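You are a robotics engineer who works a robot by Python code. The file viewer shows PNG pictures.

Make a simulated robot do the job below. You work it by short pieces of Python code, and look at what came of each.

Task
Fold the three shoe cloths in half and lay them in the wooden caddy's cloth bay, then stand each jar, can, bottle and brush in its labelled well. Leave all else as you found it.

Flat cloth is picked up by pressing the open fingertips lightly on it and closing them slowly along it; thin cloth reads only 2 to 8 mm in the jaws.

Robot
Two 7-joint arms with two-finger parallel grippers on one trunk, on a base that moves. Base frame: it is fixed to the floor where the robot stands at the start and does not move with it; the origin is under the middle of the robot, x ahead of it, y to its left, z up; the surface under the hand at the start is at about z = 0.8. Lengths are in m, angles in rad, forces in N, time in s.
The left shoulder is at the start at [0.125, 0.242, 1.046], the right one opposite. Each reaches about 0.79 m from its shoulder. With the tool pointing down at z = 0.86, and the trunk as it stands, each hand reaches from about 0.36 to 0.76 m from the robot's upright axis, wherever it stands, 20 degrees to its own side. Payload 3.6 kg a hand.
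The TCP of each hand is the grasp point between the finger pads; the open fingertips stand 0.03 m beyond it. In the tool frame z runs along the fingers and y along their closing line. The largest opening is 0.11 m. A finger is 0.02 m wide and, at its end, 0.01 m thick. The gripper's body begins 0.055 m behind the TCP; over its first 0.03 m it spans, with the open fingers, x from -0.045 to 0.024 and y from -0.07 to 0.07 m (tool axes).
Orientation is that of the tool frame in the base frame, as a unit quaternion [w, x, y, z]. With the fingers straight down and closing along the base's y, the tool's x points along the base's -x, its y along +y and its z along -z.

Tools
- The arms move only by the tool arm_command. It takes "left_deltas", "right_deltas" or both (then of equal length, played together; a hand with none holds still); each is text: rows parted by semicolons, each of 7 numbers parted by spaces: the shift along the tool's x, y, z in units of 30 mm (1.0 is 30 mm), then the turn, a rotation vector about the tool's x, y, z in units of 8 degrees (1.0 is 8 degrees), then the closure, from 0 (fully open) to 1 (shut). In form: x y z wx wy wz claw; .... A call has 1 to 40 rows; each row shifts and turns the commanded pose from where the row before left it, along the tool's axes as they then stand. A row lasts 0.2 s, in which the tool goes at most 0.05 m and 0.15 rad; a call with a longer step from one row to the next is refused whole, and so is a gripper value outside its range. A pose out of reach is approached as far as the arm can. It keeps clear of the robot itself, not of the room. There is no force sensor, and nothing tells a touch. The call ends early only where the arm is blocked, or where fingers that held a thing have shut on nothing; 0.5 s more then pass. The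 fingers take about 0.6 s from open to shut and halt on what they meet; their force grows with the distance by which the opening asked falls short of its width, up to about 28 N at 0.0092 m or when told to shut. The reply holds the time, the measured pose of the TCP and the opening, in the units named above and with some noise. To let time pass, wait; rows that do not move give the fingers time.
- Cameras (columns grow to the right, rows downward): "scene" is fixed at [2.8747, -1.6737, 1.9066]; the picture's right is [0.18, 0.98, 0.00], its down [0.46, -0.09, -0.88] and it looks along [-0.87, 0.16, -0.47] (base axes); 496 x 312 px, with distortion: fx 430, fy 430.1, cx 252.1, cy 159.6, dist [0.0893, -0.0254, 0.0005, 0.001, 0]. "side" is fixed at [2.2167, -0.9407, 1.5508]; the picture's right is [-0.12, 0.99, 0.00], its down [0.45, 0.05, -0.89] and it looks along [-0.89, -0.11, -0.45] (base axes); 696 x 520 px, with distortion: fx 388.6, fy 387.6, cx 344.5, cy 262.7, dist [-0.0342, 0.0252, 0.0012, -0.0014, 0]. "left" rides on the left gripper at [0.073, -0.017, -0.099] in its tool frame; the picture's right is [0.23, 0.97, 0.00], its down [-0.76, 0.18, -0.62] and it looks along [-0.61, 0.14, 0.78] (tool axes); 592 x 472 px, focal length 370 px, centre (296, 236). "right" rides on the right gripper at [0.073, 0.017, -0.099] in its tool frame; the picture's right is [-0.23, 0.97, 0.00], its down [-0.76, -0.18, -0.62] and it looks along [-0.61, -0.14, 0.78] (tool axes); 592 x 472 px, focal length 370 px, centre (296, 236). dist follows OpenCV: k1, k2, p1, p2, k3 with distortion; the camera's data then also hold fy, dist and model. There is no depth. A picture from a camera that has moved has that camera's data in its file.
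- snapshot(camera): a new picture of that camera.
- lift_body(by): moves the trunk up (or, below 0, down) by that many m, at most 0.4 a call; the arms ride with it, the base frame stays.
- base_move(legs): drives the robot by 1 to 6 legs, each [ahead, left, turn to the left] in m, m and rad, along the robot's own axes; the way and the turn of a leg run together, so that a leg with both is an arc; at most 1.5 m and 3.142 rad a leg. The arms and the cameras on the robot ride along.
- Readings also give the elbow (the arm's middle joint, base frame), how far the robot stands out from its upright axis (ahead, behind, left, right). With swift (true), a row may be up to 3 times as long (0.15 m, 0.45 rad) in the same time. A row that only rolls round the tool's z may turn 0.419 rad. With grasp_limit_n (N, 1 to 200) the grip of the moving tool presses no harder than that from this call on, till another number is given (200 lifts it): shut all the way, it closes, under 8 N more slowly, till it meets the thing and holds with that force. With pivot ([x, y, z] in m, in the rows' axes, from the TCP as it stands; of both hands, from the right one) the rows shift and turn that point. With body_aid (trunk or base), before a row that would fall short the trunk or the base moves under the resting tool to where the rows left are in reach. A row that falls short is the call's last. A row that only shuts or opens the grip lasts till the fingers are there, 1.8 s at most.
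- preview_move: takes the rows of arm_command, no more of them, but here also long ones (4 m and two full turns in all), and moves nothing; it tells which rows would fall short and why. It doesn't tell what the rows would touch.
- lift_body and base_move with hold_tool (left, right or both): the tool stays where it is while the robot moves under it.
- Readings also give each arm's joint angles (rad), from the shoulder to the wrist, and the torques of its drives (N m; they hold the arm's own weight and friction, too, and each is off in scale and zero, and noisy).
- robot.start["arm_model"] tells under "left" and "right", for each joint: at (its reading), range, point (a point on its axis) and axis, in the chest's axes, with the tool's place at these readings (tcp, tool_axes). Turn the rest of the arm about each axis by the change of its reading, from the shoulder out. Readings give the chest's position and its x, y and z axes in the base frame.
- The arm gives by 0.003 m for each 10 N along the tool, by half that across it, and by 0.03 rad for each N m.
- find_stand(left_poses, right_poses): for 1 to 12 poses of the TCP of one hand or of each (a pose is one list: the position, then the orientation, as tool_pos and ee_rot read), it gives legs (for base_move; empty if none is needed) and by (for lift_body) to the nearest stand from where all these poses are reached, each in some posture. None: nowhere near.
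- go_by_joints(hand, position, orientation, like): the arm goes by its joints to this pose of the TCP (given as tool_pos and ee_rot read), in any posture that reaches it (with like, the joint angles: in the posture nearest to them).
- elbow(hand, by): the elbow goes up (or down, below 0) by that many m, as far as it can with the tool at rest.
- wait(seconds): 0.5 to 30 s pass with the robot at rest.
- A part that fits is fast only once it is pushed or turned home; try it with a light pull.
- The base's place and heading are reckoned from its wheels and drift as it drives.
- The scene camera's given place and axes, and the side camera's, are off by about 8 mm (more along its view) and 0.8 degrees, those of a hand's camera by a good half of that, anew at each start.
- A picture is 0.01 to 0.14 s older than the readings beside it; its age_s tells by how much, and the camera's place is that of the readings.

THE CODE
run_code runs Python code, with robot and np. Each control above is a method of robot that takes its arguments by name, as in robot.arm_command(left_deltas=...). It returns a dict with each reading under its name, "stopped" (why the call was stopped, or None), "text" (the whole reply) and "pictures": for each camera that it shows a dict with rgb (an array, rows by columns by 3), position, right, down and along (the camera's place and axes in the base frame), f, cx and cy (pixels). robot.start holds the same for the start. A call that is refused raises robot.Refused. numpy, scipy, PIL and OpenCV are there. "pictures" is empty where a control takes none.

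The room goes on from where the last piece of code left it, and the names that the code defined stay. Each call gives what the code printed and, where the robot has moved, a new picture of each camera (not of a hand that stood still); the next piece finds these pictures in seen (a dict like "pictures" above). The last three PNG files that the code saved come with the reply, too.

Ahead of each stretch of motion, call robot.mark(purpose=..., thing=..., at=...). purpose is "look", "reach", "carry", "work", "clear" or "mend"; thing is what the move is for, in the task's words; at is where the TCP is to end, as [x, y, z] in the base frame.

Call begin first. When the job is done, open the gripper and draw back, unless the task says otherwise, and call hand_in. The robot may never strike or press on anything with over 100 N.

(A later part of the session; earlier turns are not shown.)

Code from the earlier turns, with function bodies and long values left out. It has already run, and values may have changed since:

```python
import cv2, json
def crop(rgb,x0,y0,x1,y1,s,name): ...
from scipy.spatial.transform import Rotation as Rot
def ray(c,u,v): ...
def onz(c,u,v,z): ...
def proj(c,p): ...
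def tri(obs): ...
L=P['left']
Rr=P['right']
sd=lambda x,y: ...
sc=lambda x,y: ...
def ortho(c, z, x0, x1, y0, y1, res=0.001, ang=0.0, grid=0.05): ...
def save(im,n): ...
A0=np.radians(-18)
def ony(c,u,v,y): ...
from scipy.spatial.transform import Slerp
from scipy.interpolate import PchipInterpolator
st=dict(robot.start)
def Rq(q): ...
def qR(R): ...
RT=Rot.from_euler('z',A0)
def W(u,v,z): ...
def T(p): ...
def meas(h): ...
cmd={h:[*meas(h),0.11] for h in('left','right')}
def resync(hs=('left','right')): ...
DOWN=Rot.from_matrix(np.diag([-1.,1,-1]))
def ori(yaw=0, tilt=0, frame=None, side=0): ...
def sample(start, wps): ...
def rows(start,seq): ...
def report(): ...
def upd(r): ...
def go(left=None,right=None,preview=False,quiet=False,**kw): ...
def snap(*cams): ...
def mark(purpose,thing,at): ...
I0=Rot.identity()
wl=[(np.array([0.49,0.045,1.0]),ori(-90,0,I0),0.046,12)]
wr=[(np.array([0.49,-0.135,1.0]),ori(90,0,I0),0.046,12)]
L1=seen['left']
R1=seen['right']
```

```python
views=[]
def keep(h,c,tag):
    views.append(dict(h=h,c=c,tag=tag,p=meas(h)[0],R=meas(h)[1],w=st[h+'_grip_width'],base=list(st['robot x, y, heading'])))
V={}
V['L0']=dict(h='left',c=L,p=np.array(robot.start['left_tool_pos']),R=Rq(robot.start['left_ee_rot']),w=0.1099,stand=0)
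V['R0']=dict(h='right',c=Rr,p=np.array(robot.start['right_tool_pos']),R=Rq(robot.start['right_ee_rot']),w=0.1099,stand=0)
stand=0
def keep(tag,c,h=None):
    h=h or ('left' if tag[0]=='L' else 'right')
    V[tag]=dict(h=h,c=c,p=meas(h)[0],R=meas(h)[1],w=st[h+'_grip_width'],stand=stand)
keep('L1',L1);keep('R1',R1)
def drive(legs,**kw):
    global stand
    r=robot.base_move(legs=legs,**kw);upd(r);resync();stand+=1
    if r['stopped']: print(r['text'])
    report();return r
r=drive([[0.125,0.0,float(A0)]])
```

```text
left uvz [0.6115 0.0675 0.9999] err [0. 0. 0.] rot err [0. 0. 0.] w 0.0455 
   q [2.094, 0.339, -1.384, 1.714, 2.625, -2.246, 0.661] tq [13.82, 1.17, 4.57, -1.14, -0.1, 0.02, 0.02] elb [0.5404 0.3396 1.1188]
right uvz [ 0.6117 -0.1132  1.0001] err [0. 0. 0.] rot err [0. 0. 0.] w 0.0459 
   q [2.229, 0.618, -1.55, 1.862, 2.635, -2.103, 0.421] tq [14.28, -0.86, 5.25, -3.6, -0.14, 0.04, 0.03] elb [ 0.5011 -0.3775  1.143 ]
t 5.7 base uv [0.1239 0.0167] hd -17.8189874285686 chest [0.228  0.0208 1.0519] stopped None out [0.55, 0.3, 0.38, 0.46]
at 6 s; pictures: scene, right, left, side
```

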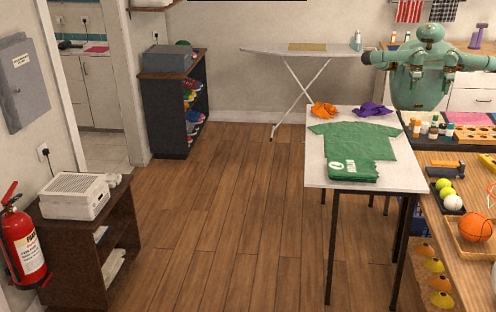

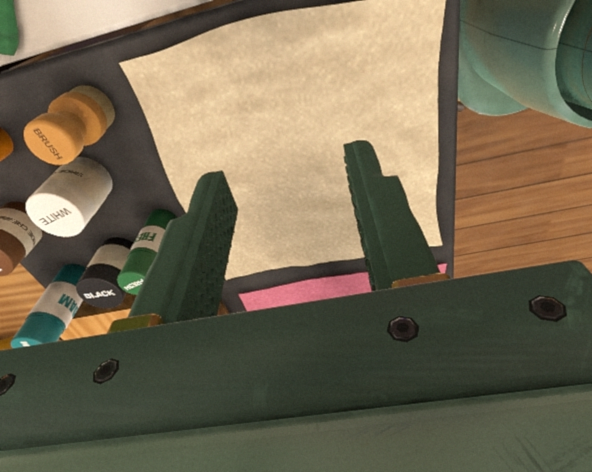

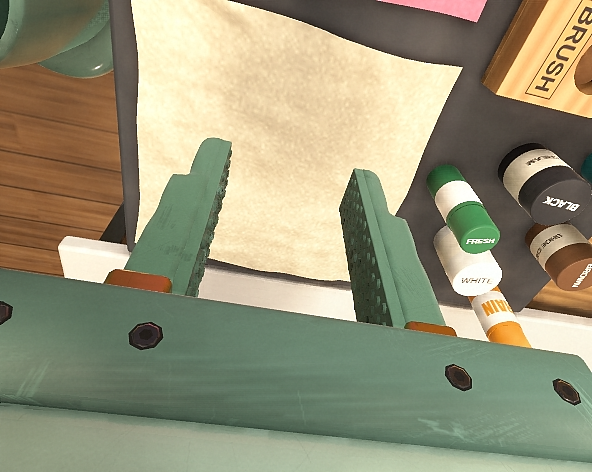

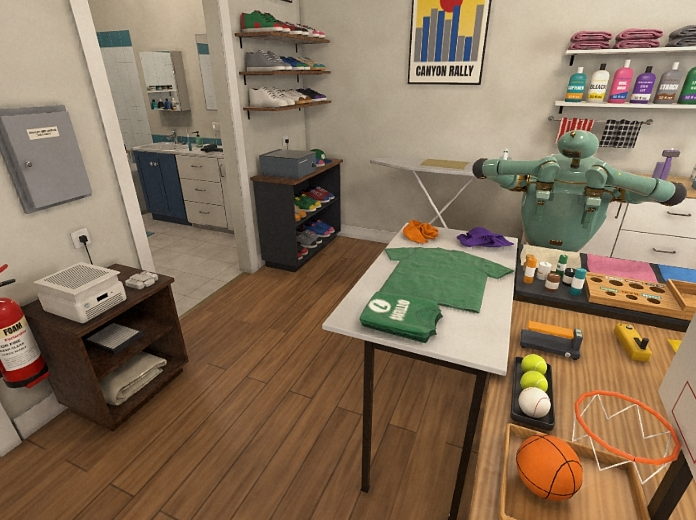

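```python
keep('L2',seen['left']);keep('R2',seen['right'])
def tips(v):
    return np.array([v['p']+v['R'].apply([x,s*v['w']/2,0.03]) for s in(-1,1) for x in(0.01,-0.01)])
def zoom(c,u,v,r=30,s=6,pts=()):
    u0,v0=int(u)-r,int(v)-r
    M=np.array([[s,0,(-u0+0.5)*s-0.5],[0,s,(-v0+0.5)*s-0.5]],float)
    im=cv2.warpAffine(np.ascontiguousarray(c['rgb']),M,(2*r*s,2*r*s),flags=cv2.INTER_CUBIC)
    for k in range((u0//10+1)*10,u0+2*r,10):
        x=int((k-u0+0.5)*s);cv2.line(im,(x,0),(x,8),(255,255,0),1);cv2.putText(im,str(k),(x-12,20),0,0.38,(255,255,0),1)
    for k in range((v0//10+1)*10,v0+2*r,10):
        y=int((k-v0+0.5)*s);cv2.line(im,(0,y),(8,y),(255,255,0),1);cv2.putText(im,str(k),(10,y+4),0,0.38,(255,255,0),1)
    for p in pts: cv2.circle(im,(int((p[0]-u0+0.5)*s),int((p[1]-v0+0.5)*s)),3,(255,0,0),-1)
    return im
rowsim=[]
for a,b in(('L0','L2'),('R0','R2')):
    ims=[]
    for t in(a,b):
        pp=proj(V[t]['c'],tips(V[t]));print(t,pp.round(1).tolist())
        for i in(0,2):
            m=pp[i:i+2].mean(0);ims.append(zoom(V[t]['c'],m[0],m[1],36,5,pp))
    rowsim.append(np.hstack(ims))
save(np.vstack(rowsim),'a.png')
save(ortho(V['L2']['c'],0.8,0.42,1.02,-0.25,0.25,0.0007,A0),'b.png')
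save(ortho(V['R2']['c'],0.8,0.42,1.02,-0.25,0.25,0.0007,A0),'c.png')
```

```text
L0 [[156.2, 130.9], [156.3, 178.3], [436.3, 190.6], [415.3, 228.9]]
L2 [[242.9, 146.6], [236.0, 191.6], [359.5, 171.4], [343.8, 212.6]]
R0 [[158.7, 186.8], [179.5, 225.4], [439.0, 126.7], [438.7, 174.4]]
R2 [[235.0, 172.1], [250.5, 213.0], [351.7, 147.3], [358.3, 191.9]]
at 6 s; pictures: a.png, b.png, c.png
```

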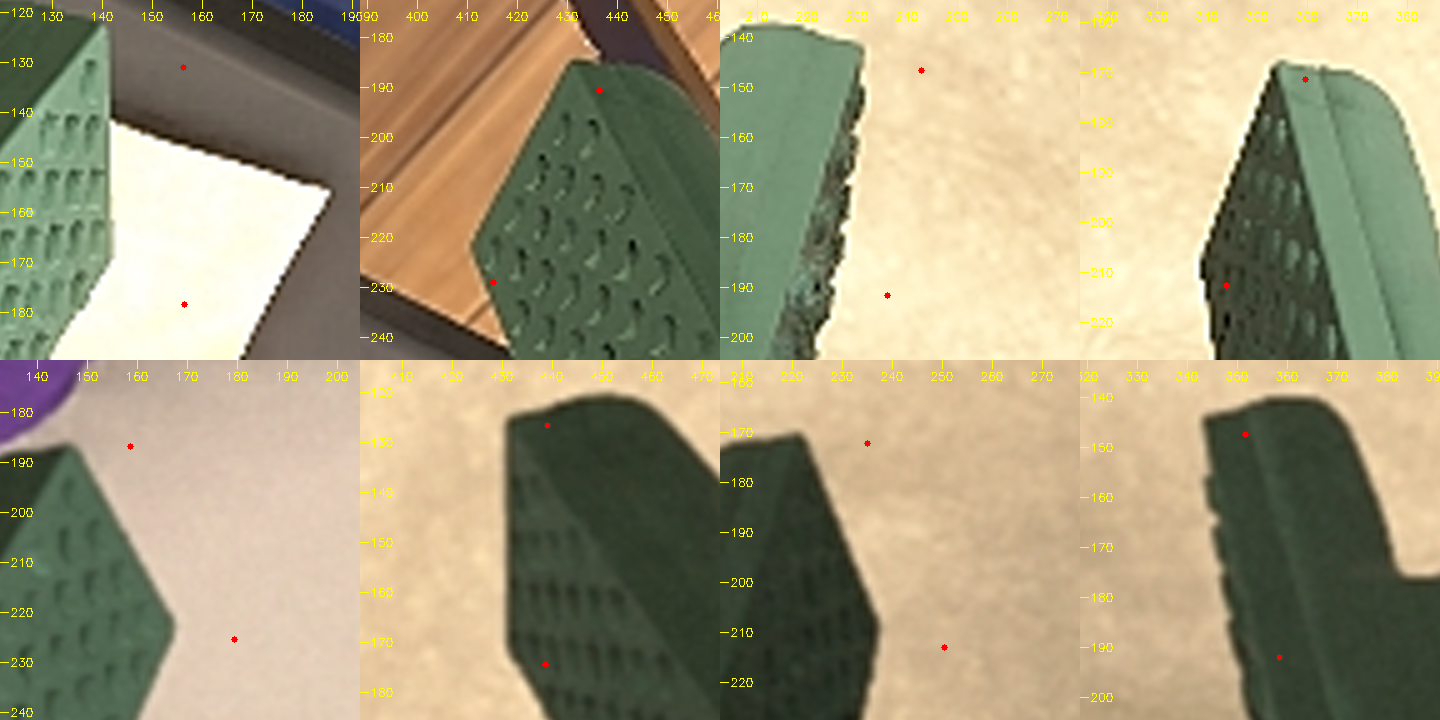

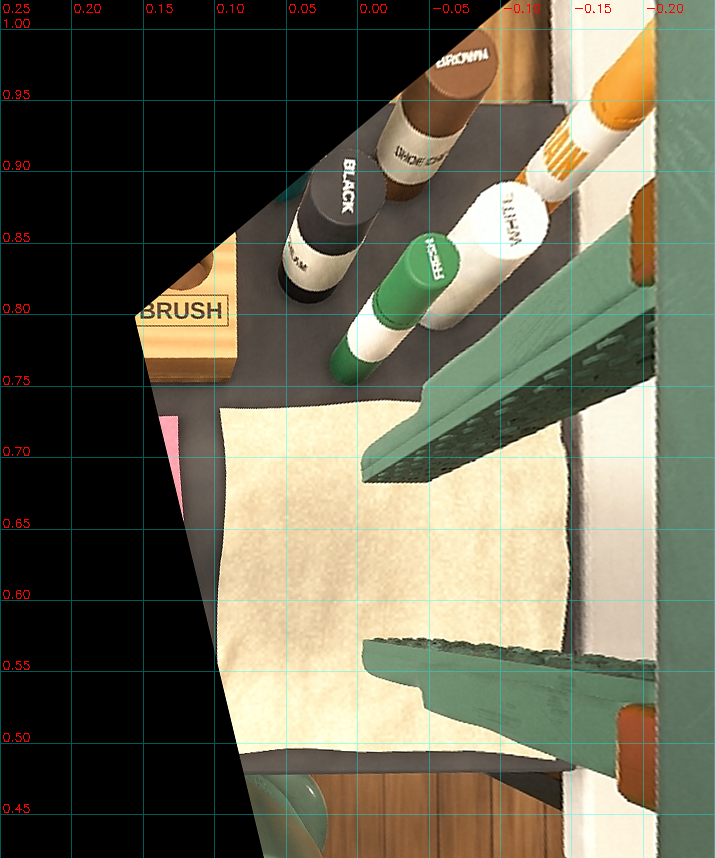

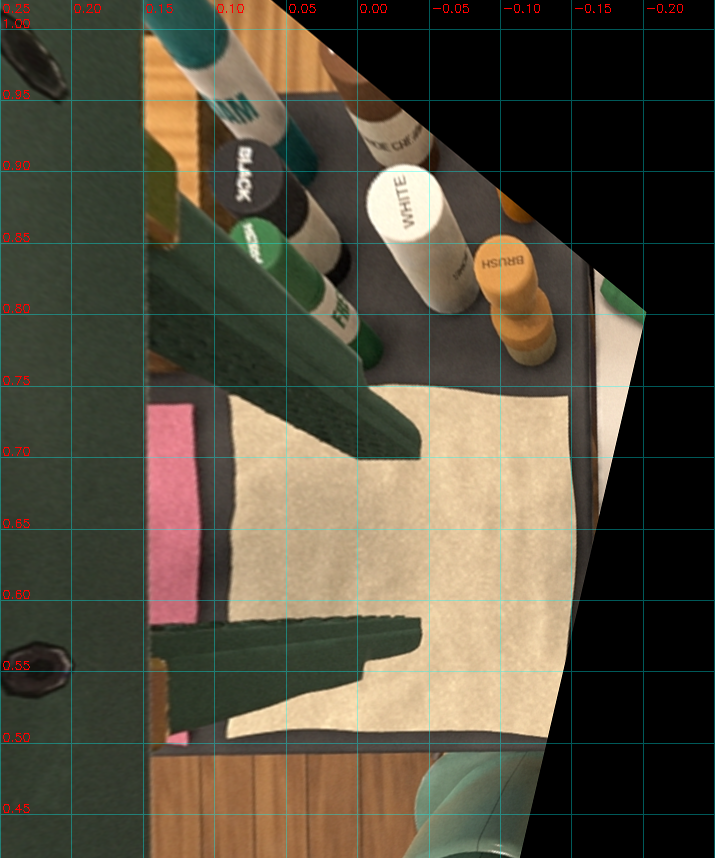

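```python
from scipy.optimize import least_squares
FP={'L0':[(-1,.01,141.3,122.5),(-1,-.01,142.3,169.5),(1,.01,430.5,184.5),(1,-.01,410.8,221.5)],
    'L2':[(-1,.01,231.3,141.8),(1,.01,354.0,167.8),(1,-.01,338.3,208.5)],
    'R0':[(-1,.01,147,186.3),(-1,-.01,167.8,223.5),(1,.01,430.8,124.8),(1,-.01,430.8,170.5)],
    'R2':[(-1,.01,221.8,170.2),(-1,-.01,237.5,209.5),(1,.01,343.3,143.8)]}
OBS={'pinkNR':[('L1',289,158),('R1',297,183),('L0',219,168),('R2',447,263)],
 'creamNL':[('L1',277,184),('R1',294,155),('L0',185,155),('R2',441,246)],
 'pinkFR':[('L1',475,263),('R1',29,163),('L2',477,22),('R2',239,294)],
 'creamFL':[('L1',459,281),('R1',8,132),('L2',462,67),('R2',224,279)],
 'creamFR':[('R0',343,275),('R2',119,63)],
 'creamNR':[('R0',403,33)],
 'pinkNL':[('L0',421,268)],'pinkFL':[('R1',97,326)]}
def showobs(OBS,name='a.png',r=14,s=6,ncol=8):
    ims=[]
    for n,o in OBS.items():
        for t,u,v in o:
            im=zoom(V[t]['c'],u,v,r,s,[(u,v)]);cv2.putText(im,n+' '+t,(20,2*r*s-6),0,0.45,(0,255,255),1);ims.append(im)
    while len(ims)%ncol: ims.append(np.zeros_like(ims[0]))
    save(np.vstack([np.hstack(ims[i:i+ncol]) for i in range(0,len(ims),ncol)]),name)
showobs(OBS)
```

```text
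at 6 s; pictures: a.png
```

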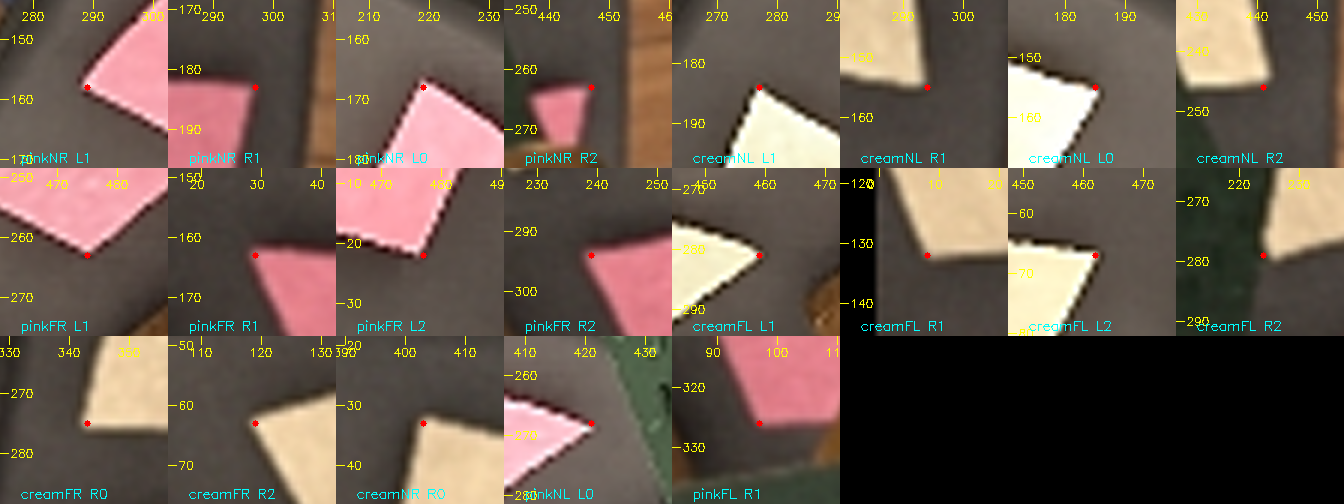

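```python
OBS={'pinkNR':[('L1',288,158),('R1',296.7,182.5),('L0',219,166.7),('R2',446.7,262.7)],
 'creamNL':[('L1',276.6,183.8),('R1',293.7,155),('L0',185.6,155.3),('R2',442.5,245)],
 'pinkFR':[('L1',475,263),('R1',28.5,162),('L2',476.8,22.2),('R2',238,293.8)],
 'creamFL':[('L1',459.3,281),('R1',8,132.7),('L2',462.2,67),('R2',224.7,279.7)],
 'creamFR':[('R0',342.3,275.7),('R2',118.5,62.7)],
 'creamNR':[('R0',402.6,32.3)],
 'pinkNL':[('L0',421.3,268.8)],'pinkFL':[('R1',97,326.3)]}
PLANE={n:'cloth' for n in OBS}
MOUNT={'left':np.zeros(6),'right':np.zeros(6)}
def cal(v,m=None,arm=None,sd=None):
    m=MOUNT[v['h']] if m is None else m
    c=dict(v['c']);Rd=Rot.from_rotvec(v['R'].apply(m[3:]))
    pos=np.array(c['position'])+v['R'].apply(m[:3]);ax=Rd.apply(np.array([c['right'],c['down'],c['along']]))
    if arm is not None:
        Ra=Rot.from_rotvec(arm[3:]);pos=v['p']+Ra.apply(pos-v['p'])+arm[:3];ax=Ra.apply(ax)
    if sd is not None:
        Rs=Rot.from_euler('z',sd[2]);o=np.array([v['p'][0],v['p'][1],0])*0+W(0.6,0.2,0);pos=o+Rs.apply(pos-o)+[sd[0],sd[1],0];ax=Rs.apply(ax)
    c['position']=pos;c['right'],c['down'],c['along']=ax
    return c
def pj(c,p):
    p=np.atleast_2d(p)-c['position'];z=p@c['along']
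    return np.stack([p@c['right']/z*c['f']+c['cx'],p@c['down']/z*c['f']+c['cy']],1)
def bundle(OBS,PLANE,ref,verbose=True,zprior={}):
    tags=sorted({t for o in OBS.values() for t,_,_ in o});names=list(OBS);stands=sorted({V[t]['stand'] for t in tags}-{ref});planes=sorted(set(PLANE[n] for n in names if n in PLANE))
    p0=[]
    for n in names:
        o=[(cal(V[t]),u,v) for t,u,v in OBS[n]]
        p0.append(tri(o)[0] if len(o)>1 and n not in PLANE else onz(*o[0],0.81))
    x0=np.concatenate([MOUNT['left'],MOUNT['right'],np.zeros(6+6*len(tags)+3*len(stands)),np.full(len(planes),0.81),np.ravel(p0)])
    def un(x):
        m={'left':x[:6],'right':x[6:12]};hb={'left':x[12:15],'right':x[15:18]};i=18
        arm={t:x[i+6*k:i+6*k+6] for k,t in enumerate(tags)};i+=6*len(tags)
        sd={s:x[i+3*k:i+3*k+3] for k,s in enumerate(stands)};i+=3*len(stands);sd[ref]=np.zeros(3)
        pl={s:x[i+k] for k,s in enumerate(planes)};i+=len(planes)
        return m,hb,arm,sd,pl,dict(zip(names,x[i:].reshape(-1,3)))
    def cams(x):
        m,hb,arm,sd,pl,pt=un(x)
        return {t:cal(V[t],m[V[t]['h']],arm[t]+np.r_[hb[V[t]['h']],0,0,0],sd[V[t]['stand']]) for t in tags}
    def f(x):
        m,hb,arm,sd,pl,pt=un(x);cs=cams(x);r=[]
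        for n in names:
            for t,u,v in OBS[n]: r+=list((pj(cs[t],pt[n])[0]-[u,v])/0.7)
            if n in PLANE: r.append((pt[n][2]-pl[PLANE[n]])/0.0007)
        for t,o in FP.items():
            v=V[t];c=cal(v,m[v['h']])
            for s,xx,a,b in o: r+=list((pj(c,v['p']+v['R'].apply([xx,s*v['w']/2,0.03]))[0]-[a,b])/1.0)
        for h in m: r+=list(m[h]/np.array([.004]*3+[.007]*3))+list(hb[h]/0.002)
        for t in tags: r+=list(arm[t]/np.array([.0012]*3+[.003]*3))
        for s in stands: r+=list(sd[s]/[.008,.008,.012])
        for s,(z,sg) in zprior.items(): r.append((pl[s]-z)/sg)
        return np.array(r)
    s=least_squares(f,x0,x_scale=0.003);m,hb,arm,sd,pl,pt=un(s.x)
    if verbose:
        print('rms',np.sqrt(np.mean(s.fun**2)),'max',np.abs(s.fun).max());print('mount',m,'\nhand bias',{h:T(b) for h,b in hb.items()},'\nstands',sd,'planes',pl)
        for n in names: print(n,T(pt[n]))
    return dict(m=m,hb=hb,arm=arm,sd=sd,pl=pl,pt=pt,cams=cams(s.x))
B=bundle(OBS,PLANE,1)
MOUNT={h:B['m'][h].copy() for h in MOUNT}
print({t:a.round(4) for t,a in B['arm'].items()})
zc=B['pl']['cloth']
save(ortho(cal(V['L2']),zc,0.42,1.02,-0.25,0.25,0.0007,A0),'b.png')
save(ortho(cal(V['R2']),zc,0.42,1.02,-0.25,0.25,0.0007,A0),'c.png')
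```

```text
rms 0.7792607523437373 max 3.296246097931629
mount {'left': array([-0.0024,  0.0035,  0.0028, -0.0035, -0.0062, -0.0033]), 'right': array([-0.0018,  0.0034,  0.0024, -0.0015, -0.0095,  0.0011])} 
hand bias {'left': array([ 0.0012,  0.0013, -0.0006]), 'right': array([-0.0012, -0.0013,  0.0006])} 
stands {0: array([ 0.0008, -0.0001,  0.0001]), 1: array([0., 0., 0.])} planes {'cloth': np.float64(0.7974426730856712)}
pinkNR [0.4929 0.1258 0.7974]
creamNL [0.4976 0.0974 0.7975]
pinkFR [0.7349 0.123  0.7969]
creamFL [0.7402 0.0943 0.798 ]
creamFR [ 0.7383 -0.144   0.7974]
creamNR [ 0.498  -0.1422  0.7974]
pinkNL [0.4941 0.3662 0.7974]
pinkFL [0.7344 0.3597 0.7974]
{'L0': array([ 0.0007, -0.0006,  0.0004, -0.0009, -0.0011,  0.    ]), 'L1': array([-0.0002,  0.0008, -0.0004,  0.0014,  0.0006,  0.001 ]), 'L2': array([-0.    ,  0.    , -0.0002, -0.0001,  0.0002,  0.0004]), 'R0': array([ 0.0005,  0.0001,  0.0005,  0.0002, -0.0012,  0.0002]), 'R1': array([-0.001 , -0.0004,  0.0003,  0.    ,  0.0014, -0.0016]), 'R2': array([ 0.    , -0.    , -0.0005, -0.0003, -0.0004, -0.0004])}
at 6 s; pictures: b.png, c.png
```

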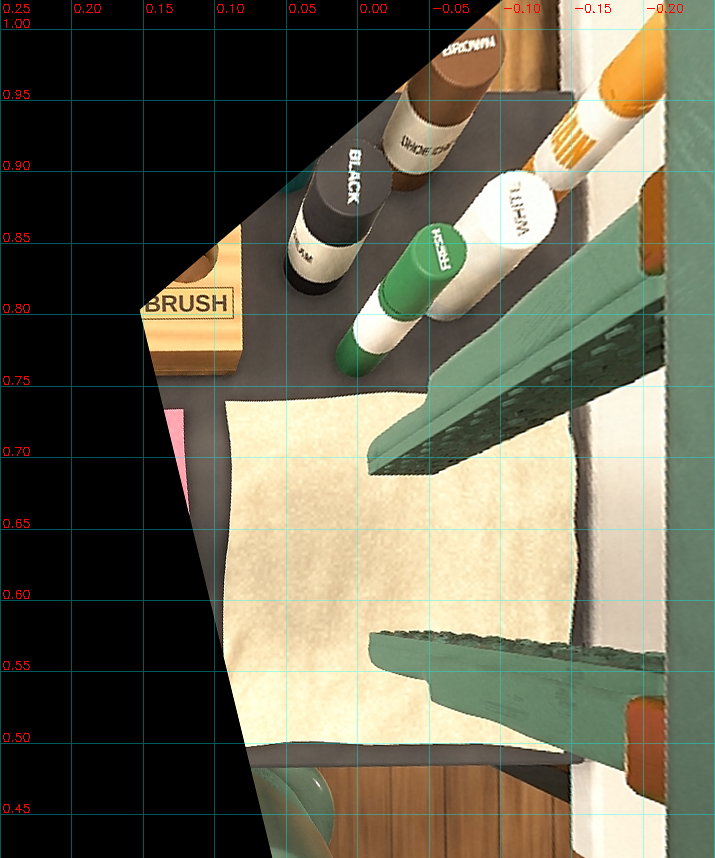

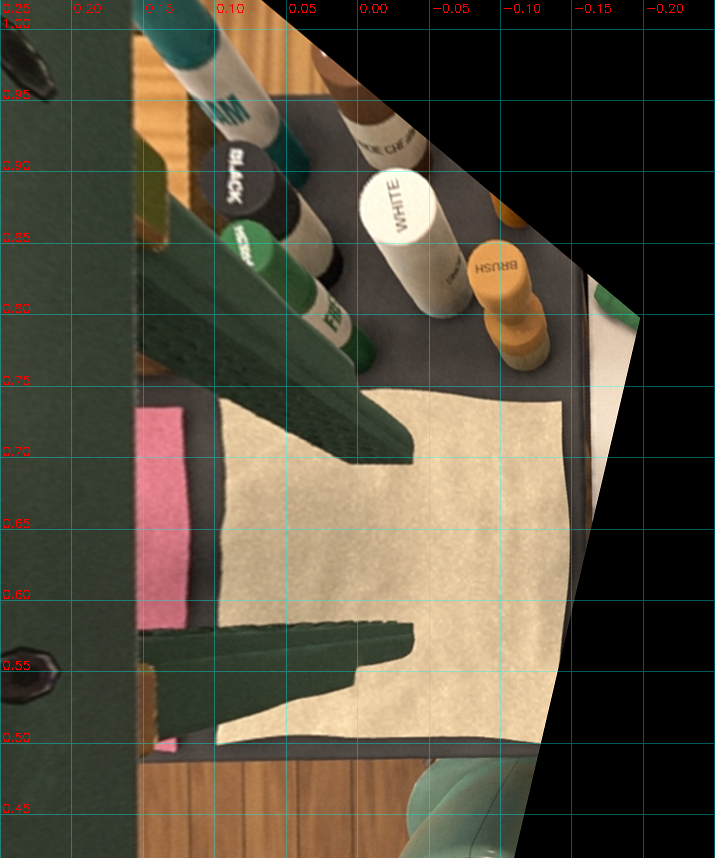

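```python
AM=robot.start['arm_model']
def fk(h,q,chest=None):
    m=AM[h];R=Rot.identity();t=np.zeros(3);pts=[];axs=[]
    for a,p,ax,qq in zip(m['at'],m['point'],m['axis'],q):
        p=np.array(p);ax=np.array(ax)/np.linalg.norm(ax)
        pw=R.apply(p)+t;aw=R.apply(ax);pts.append(pw);axs.append(aw)
        Rj=Rot.from_rotvec(aw*(qq-a));R=Rj*R;t=Rj.apply(t-pw)+pw
    tcp=R.apply(m['tcp'])+t;Rt=R*Rot.from_matrix(np.array(m['tool_axes']).T)
    cp,Cm=(np.array(st['chest position']),np.array(st['chest axes']).T) if chest is None else chest
    return cp+Cm@tcp,Rot.from_matrix(Cm)*Rt,cp+np.array(pts)@Cm.T,np.array(axs)@Cm.T
def jac(h,q):
    p,R,pts,axs=fk(h,q);return np.cross(axs,p-pts).T,axs.T
def force(h,tq0):
    J,_=jac(h,st[h+'_joint angles']);d=np.array(st[h+'_joint torques'])-tq0
    w=np.array([1,1,1,1,3,3,3.])
    return T(-np.linalg.lstsq(J.T*w[:,None],d*w,rcond=None)[0])
OL,OR=ori(-90),ori(90)
uc,vc=0.619,-0.0235
pl=W(uc-0.001,vc+0.085-0.001,0.834);pr=W(uc+0.001,vc-0.085+0.001,0.834)
mark('reach','cream shoe cloth',pl)
wl=[(pl+[0,0,0.03],OL,0.046,4),(pl,OL,0.046,3)];wr=[(pr+[0,0,0.03],OR,0.046,4),(pr,OR,0.046,3)]
go(wl,wr,preview=True)
r=go(wl,wr)
tq0={h:np.array(st[h+'_joint torques']) for h in cmd}
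```

```text
left rows 7 max step [0.045 0.002]
right rows 7 max step [0.045 0.001]
every row is in reach
left uvz [0.6174 0.06   0.8343] err [-0.0006 -0.0005  0.0003] rot err [-0.006 -0.001  0.   ] w 0.0455 
   q [1.662, 0.335, -1.4, 1.784, 2.121, -2.107, 0.565] tq [15.06, -0.37, 4.36, 1.41, 0.04, 0.0, 0.09] elb [0.5439 0.3388 0.99  ]
right uvz [ 0.6196 -0.1075  0.8342] err [-0.0004  0.      0.0002] rot err [-0.003 -0.     0.003] w 0.0459 
   q [1.819, 0.623, -1.583, 1.932, 2.117, -1.88, 0.342] tq [15.5, 0.56, 5.84, -0.26, -0.03, 0.01, 0.03] elb [ 0.5173 -0.3786  1.033 ]
t 8.0 base uv [0.1239 0.0167] hd -17.8189874285686 chest [0.2277 0.0205 1.0524] stopped None out [0.56, 0.3, 0.38, 0.46]
at 8 s; pictures: scene, right, left, side
```

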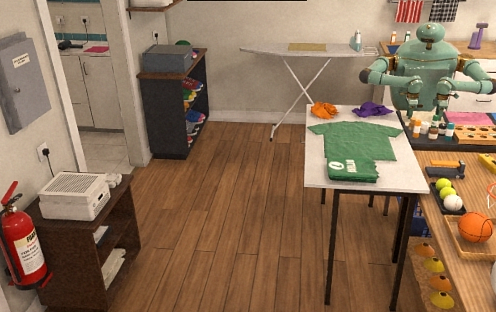

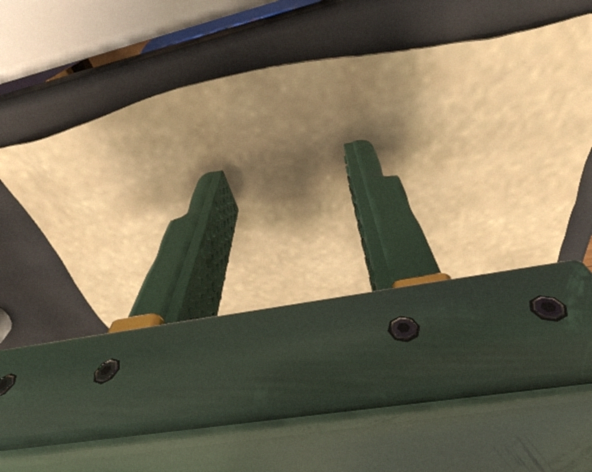

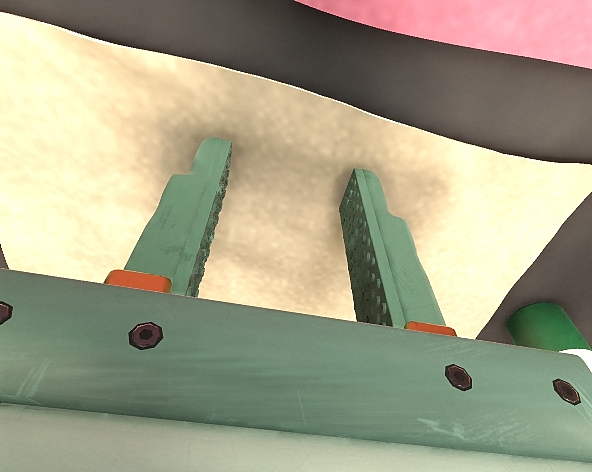

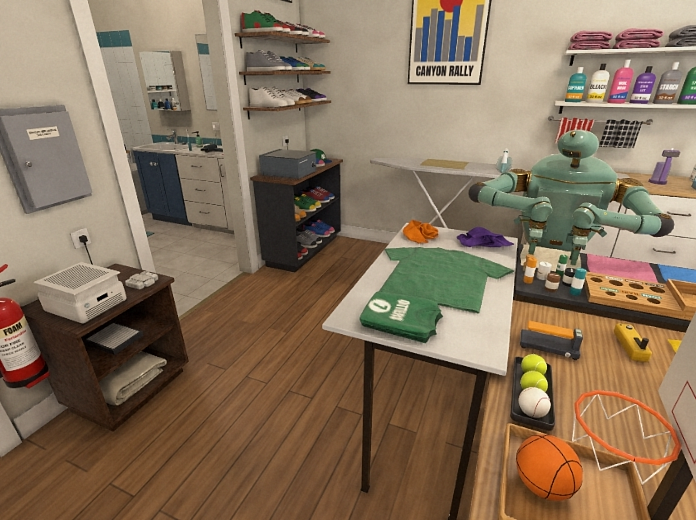

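```python
keep('L3',seen['left']);keep('R3',seen['right'])
def edges(c,z,vs,u0=0.45,u1=0.78,test=None):
    out=[]
    us=np.arange(u0,u1,0.0002)
    for v in vs:
        pp=pj(c,RT.apply(np.stack([us,np.full_like(us,v),np.full_like(us,z)],1))).astype(np.float32)
        g=cv2.remap(np.ascontiguousarray(c['rgb']),pp[:,:1].copy(),pp[:,1:].copy(),cv2.INTER_LINEAR)[:,0].astype(float)
        m=np.where(test(g))[0]
        out.append((v,us[m[0]],us[m[-1]]) if len(m) else (v,np.nan,np.nan))
    return np.array(out)
for z in(0.797,):
  ims=[]
  for t in('L2','L3','R2','R3'):
    ims.append(ortho(cal(V[t]),z,0.46,0.78,-0.18,0.14,0.0006,A0,0.02))
  save(np.vstack([np.hstack(ims[:2]),np.hstack(ims[2:])]),'a.png')
```

```text
at 8 s; pictures: a.png
```

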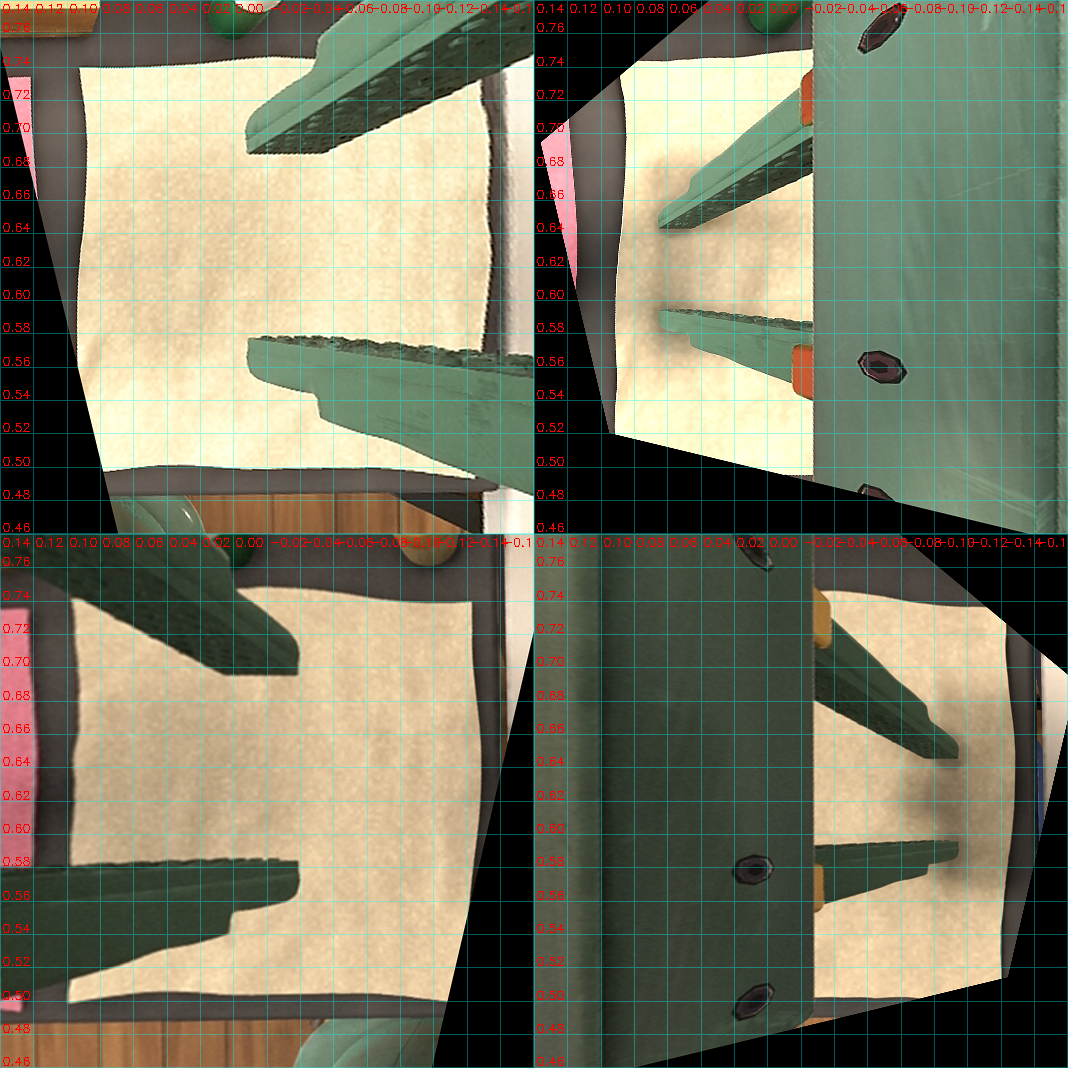

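```python
def press(hs,tq0,step=0.002,maxn=6,thr=3.0):
    done={h:False for h in hs}
    for i in range(maxn):
        w={h:[(cmd[h][0]-[0,0,0 if done[h] else step],cmd[h][1],cmd[h][2],1)] for h in hs}
        go(w.get('left'),w.get('right'),quiet=True)
        for h in hs:
            F=force(h,tq0[h]);print(i,h,'cmd z %.4f'%cmd[h][0][2],'meas %.4f'%meas(h)[0][2],'F',F.round(1),st[h+'_joint torques'])
            done[h]=done[h] or F[2]>thr
        if all(done.values()):break
press(('left','right'),tq0,0.002,4)
report()
```

```text
0 left cmd z 0.8320 meas 0.8323 F [-0.6  1.1  0.8] [14.71, -0.94, 4.51, 1.24, -0.02, -0.02, 0.03]
0 right cmd z 0.8320 meas 0.8327 F [-1.  -1.4  2.1] [14.87, -0.08, 5.63, -0.45, -0.13, 0.11, 0.01]
1 left cmd z 0.8300 meas 0.8321 F [0.6 0.9 3. ] [13.72, -0.89, 3.61, 1.17, 0.22, 0.12, 0.03]
1 right cmd z 0.8300 meas 0.8311 F [-1.  -1.1  2.2] [14.72, 0.31, 5.68, -0.49, -0.16, 0.12, -0.02]
2 left cmd z 0.8300 meas 0.8321 F [-0.1  1.6  3.6] [13.44, -1.03, 3.88, 1.09, 0.11, 0.12, 0.09]
2 right cmd z 0.8280 meas 0.8283 F [-0.6 -1.2  1.4] [15.16, -0.09, 5.64, -0.05, -0.13, 0.09, 0.06]
3 left cmd z 0.8300 meas 0.8321 F [0.1 1.5 3.9] [13.12, -0.68, 3.88, 1.59, 0.07, 0.19, -0.01]
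3 right cmd z 0.8260 meas 0.8274 F [-0.6 -1.   2.3] [14.92, -0.34, 5.23, -0.77, -0.01, 0.0, -0.01]
left uvz [0.6178 0.06   0.8321] err [-0.0002 -0.0005  0.0021] rot err [-0.006 -0.001  0.   ] w 0.0455 
   q [1.658, 0.335, -1.4, 1.78, 2.115, -2.105, 0.562] tq [13.12, -0.68, 3.88, 1.59, 0.07, 0.19, -0.01] elb [0.5441 0.3387 0.9881]
right uvz [ 0.6197 -0.107   0.8274] err [-0.0003  0.0005  0.0014] rot err [-0.003 -0.     0.003] w 0.0459 
   q [1.801, 0.62, -1.585, 1.929, 2.096, -1.871, 0.337] tq [14.92, -0.34, 5.23, -0.77, -0.01, 0.0, -0.01] elb [ 0.5179 -0.3775  1.0291]
t 10.0 base uv [0.1239 0.0167] hd -17.8189874285686 chest [0.2275 0.0205 1.0524] stopped None out [0.56, 0.3, 0.38, 0.46]
at 10 s; pictures: scene, right, side
```

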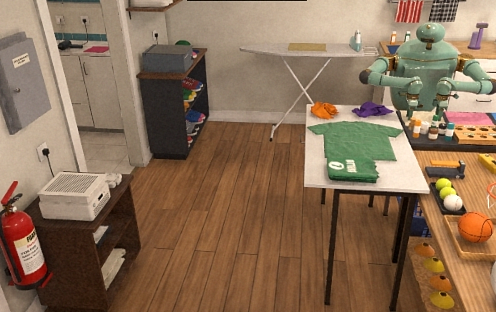

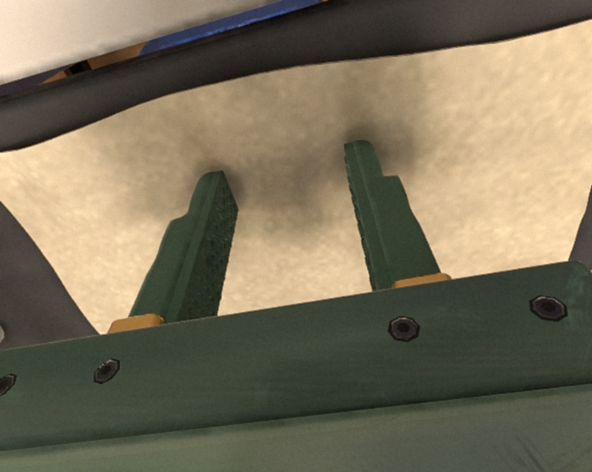

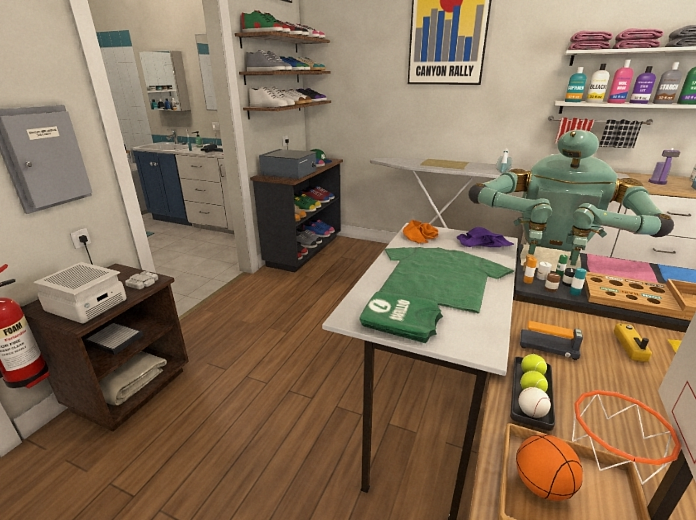

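```python
mark('work','fold cream shoe cloth',cmd['left'][0])
pL=cmd['left'][0].copy();pR=cmd['right'][0]-[0,0,0.001]
r=go([(pL,OL,0.046,1),(pL,OL,0.011,7),(pL,OL,0.0,1),(pL,OL,0.0,1)],[(pR,OR,0.046,1),(pR,OR,0.011,7),(pR,OR,0.0,1),(pR,OR,0.0,1)])
```

```text
left uvz [0.6165 0.06   0.8321] err [-0.0015 -0.0005  0.0021] rot err [-0.006 -0.001 -0.004] w 0.0007 
   q [1.658, 0.335, -1.403, 1.782, 2.115, -2.105, 0.56] tq [13.35, -0.08, 3.78, 0.97, -0.19, -0.09, 0.02] elb [0.5441 0.3387 0.9881]
right uvz [ 0.6198 -0.1069  0.8278] err [-0.0002  0.0006  0.0028] rot err [ 0.005 -0.006  0.003] w 0.0036 
   q [1.798, 0.627, -1.58, 1.934, 2.089, -1.864, 0.33] tq [13.18, 1.02, 4.14, -0.24, 0.19, -0.59, -0.02] elb [ 0.5165 -0.3789  1.028 ]
t 17.7 base uv [0.1239 0.0167] hd -17.8189874285686 chest [0.2273 0.0208 1.0524] stopped None out [0.56, 0.3, 0.38, 0.46]
at 18 s; pictures: scene, right, left, side
```

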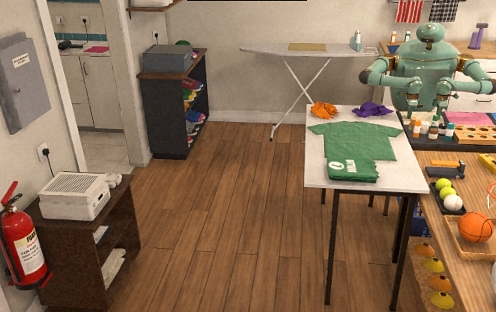

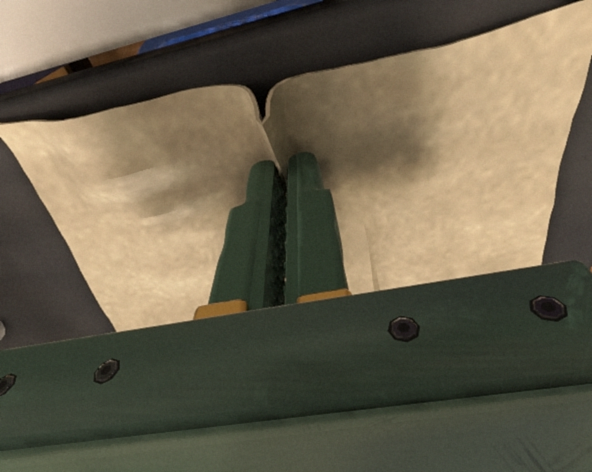

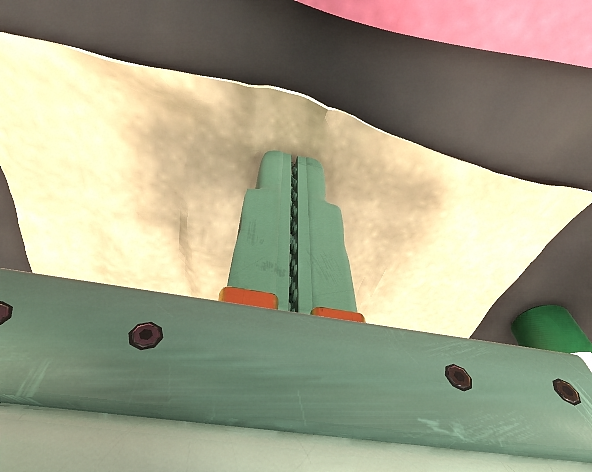

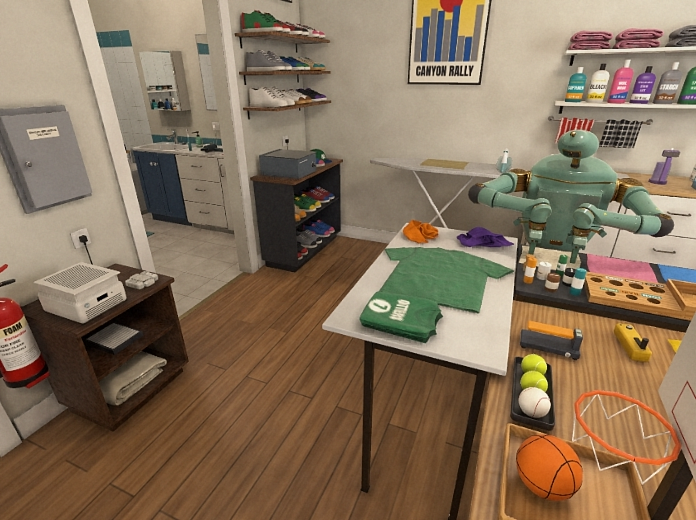

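```python
keep('L4',seen['left']);keep('R4',seen['right'])
ims=[ortho(cal(V[t]),z,0.46,0.78,-0.18,0.14,0.0005,A0,0.02) for t,z in(('L4',0.802),('R4',0.7975))]
save(np.hstack(ims),'a.png')
save(np.hstack([zoom(V['L4']['c'],295,140,80,4),zoom(V['R4']['c'],280,140,80,4)]),'b.png')
```

```text
at 18 s; pictures: a.png, b.png
```

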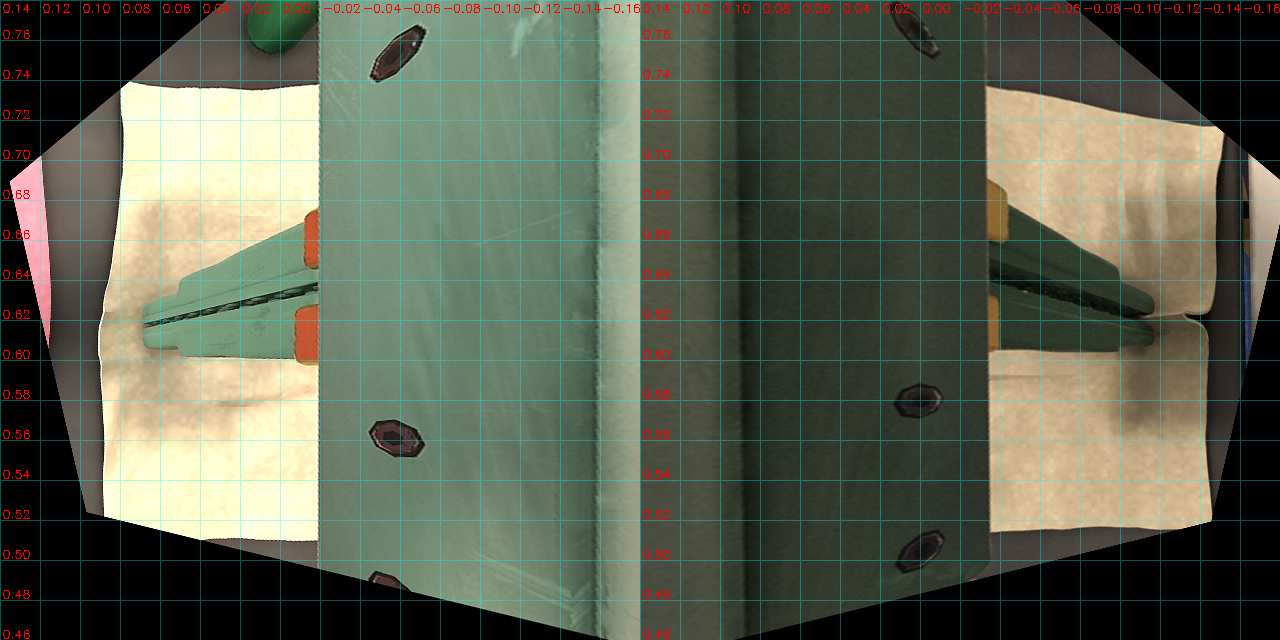

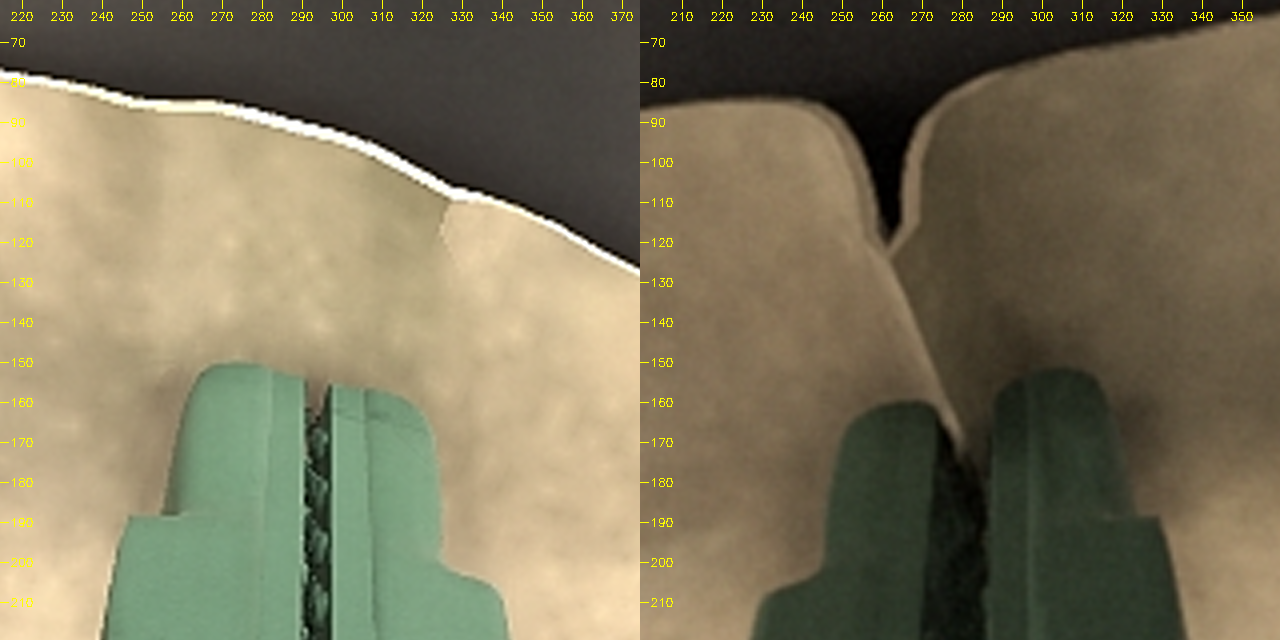

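```python
pL=W(0.6215,0.0605,0.8275)
mark('mend','cream shoe cloth',pL)
r=go([(pL+[0,0,0.014],OL,0.012,2),(pL+[0,0,0.016],OL,0.048,2),(pL,OL,0.048,3)])
print(force('left',tq0['left']))
```

```text
left uvz [0.621  0.0608 0.832 ] err [-0.0005  0.0003  0.0045] rot err [-0.006 -0.001 -0.004] w 0.0479 
   q [1.66, 0.333, -1.401, 1.765, 2.114, -2.1, 0.541] tq [11.37, -0.74, 2.82, 0.47, -0.25, 0.01, -0.02] elb [0.5441 0.3388 0.9891]
right uvz [ 0.6194 -0.1074  0.8278] err [-0.0006  0.0001  0.0028] rot err [ 0.005 -0.006  0.003] w 0.0036 
   q [1.798, 0.627, -1.58, 1.934, 2.089, -1.866, 0.33] tq [12.77, 0.36, 4.54, -0.56, 0.13, -0.24, -0.04] elb [ 0.5165 -0.3789  1.028 ]
t 19.4 base uv [0.1239 0.0167] hd -17.8189874285686 chest [0.2268 0.021  1.0528] stopped None out [0.56, 0.3, 0.38, 0.46]
[-2.1451  2.4062  9.2751]
at 19 s; pictures: scene, left, side
```

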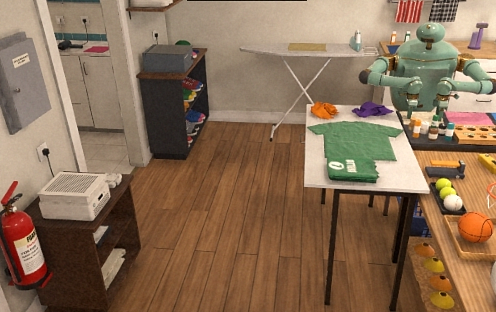

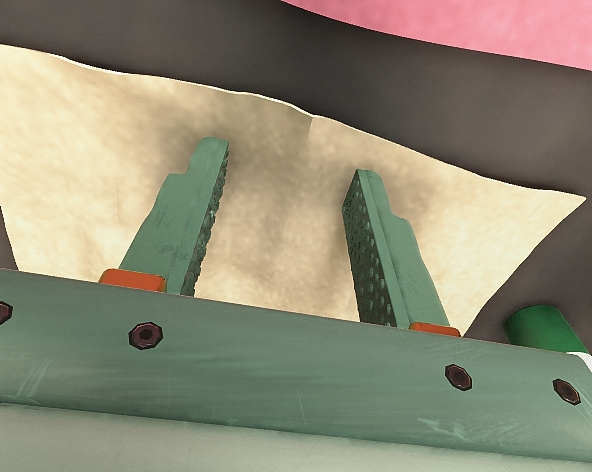

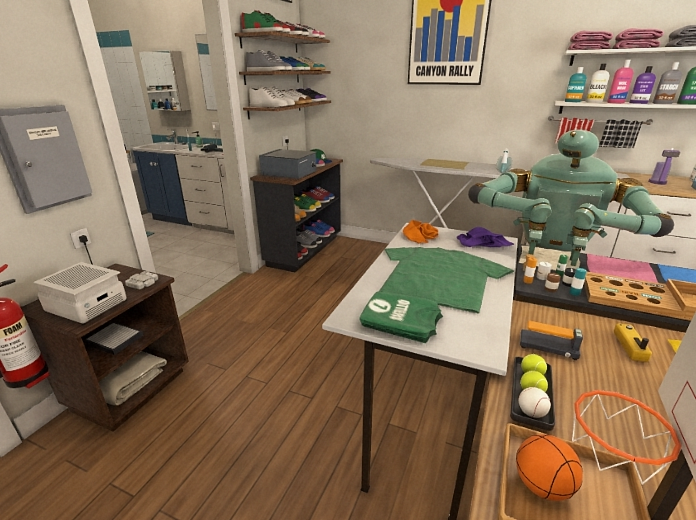

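```python
mark('work','fold cream shoe cloth',pL)
r=go([(pL,OL,0.013,5),(pL,OL,0.0,1)])
print(force('left',tq0['left']))
```

```text
left uvz [0.6207 0.0602 0.8319] err [-0.0008 -0.0003  0.0044] rot err [-0.004 -0.005 -0.004] w 0.0043 
   q [1.662, 0.333, -1.405, 1.768, 2.11, -2.1, 0.546] tq [11.62, -0.07, 2.98, 0.59, -0.02, 0.09, 0.04] elb [0.5441 0.3388 0.9891]
right uvz [ 0.6194 -0.1074  0.8278] err [-0.0006  0.0001  0.0028] rot err [ 0.005 -0.004  0.003] w 0.0036 
   q [1.798, 0.627, -1.58, 1.934, 2.091, -1.866, 0.33] tq [13.29, 0.72, 4.45, -0.21, 0.13, -0.34, -0.02] elb [ 0.5165 -0.3789  1.028 ]
t 25.8 base uv [0.1239 0.0167] hd -17.8189874285686 chest [0.227  0.021  1.0526] stopped None out [0.56, 0.3, 0.38, 0.46]
[-0.7883  1.05    7.9143]
at 26 s; pictures: scene, left, side
```

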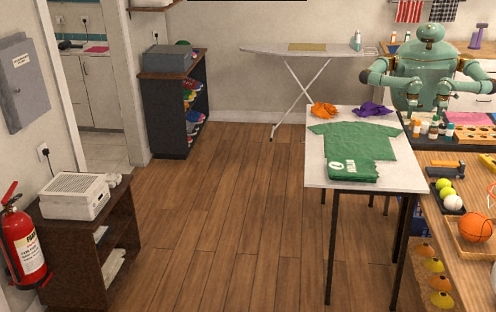

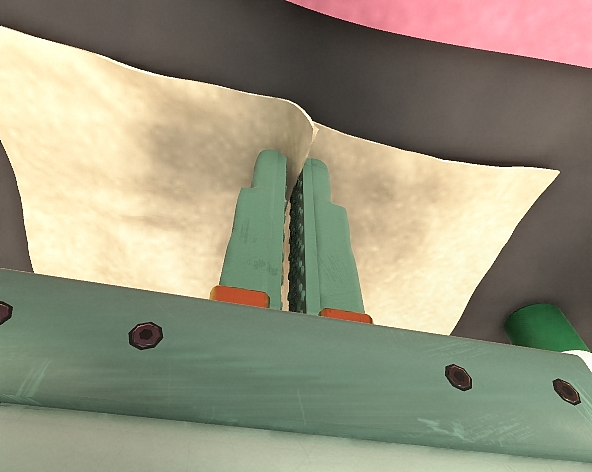

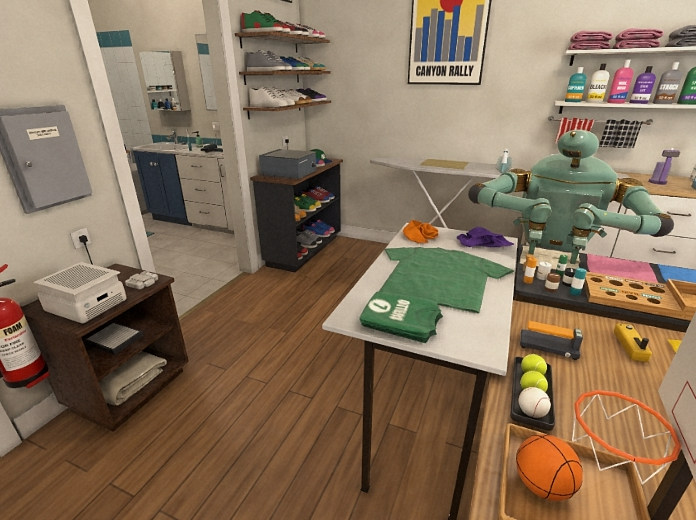

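```python
a=W(0.621,0.0612,1.0225);b=W(0.620,-0.1082,1.018)
mark('work','fold cream shoe cloth',a)
r=go([(W(0.621,0.0605,0.86),OL,0,3),(W(0.621,0.061,0.98),OL,0,6),(a,OL,0,3)],[(W(0.620,-0.1075,0.8555),OR,0,3),(W(0.620,-0.108,0.9755),OR,0,6),(b,OR,0,3)])
crop(snap('side')['rgb'],480,130,696,320,5,'a.png')
```

```text
left uvz [0.6205 0.0611 1.0233] err [-0.0005 -0.0001  0.0008] rot err [ 0.002 -0.001  0.003] w 0.0023 
   q [2.161, 0.302, -1.401, 1.618, 2.69, -2.271, 0.627] tq [14.79, 1.57, 4.53, -1.73, 0.01, -0.07, 0.0] elb [0.5379 0.3283 1.1392]
right uvz [ 0.6196 -0.109   1.019 ] err [-0.0004 -0.0008  0.001 ] rot err [0.003 0.    0.003] w 0.0023 
   q [2.285, 0.586, -1.571, 1.792, 2.69, -2.119, 0.393] tq [14.1, -0.19, 5.43, -3.83, -0.13, 0.04, -0.02] elb [ 0.5005 -0.3684  1.1571]
t 28.8 base uv [0.1239 0.0167] hd -17.8189874285686 chest [0.2284 0.0204 1.0514] stopped None out [0.56, 0.3, 0.37, 0.45]
at 29 s; pictures: scene, right, left, side, a.png
```

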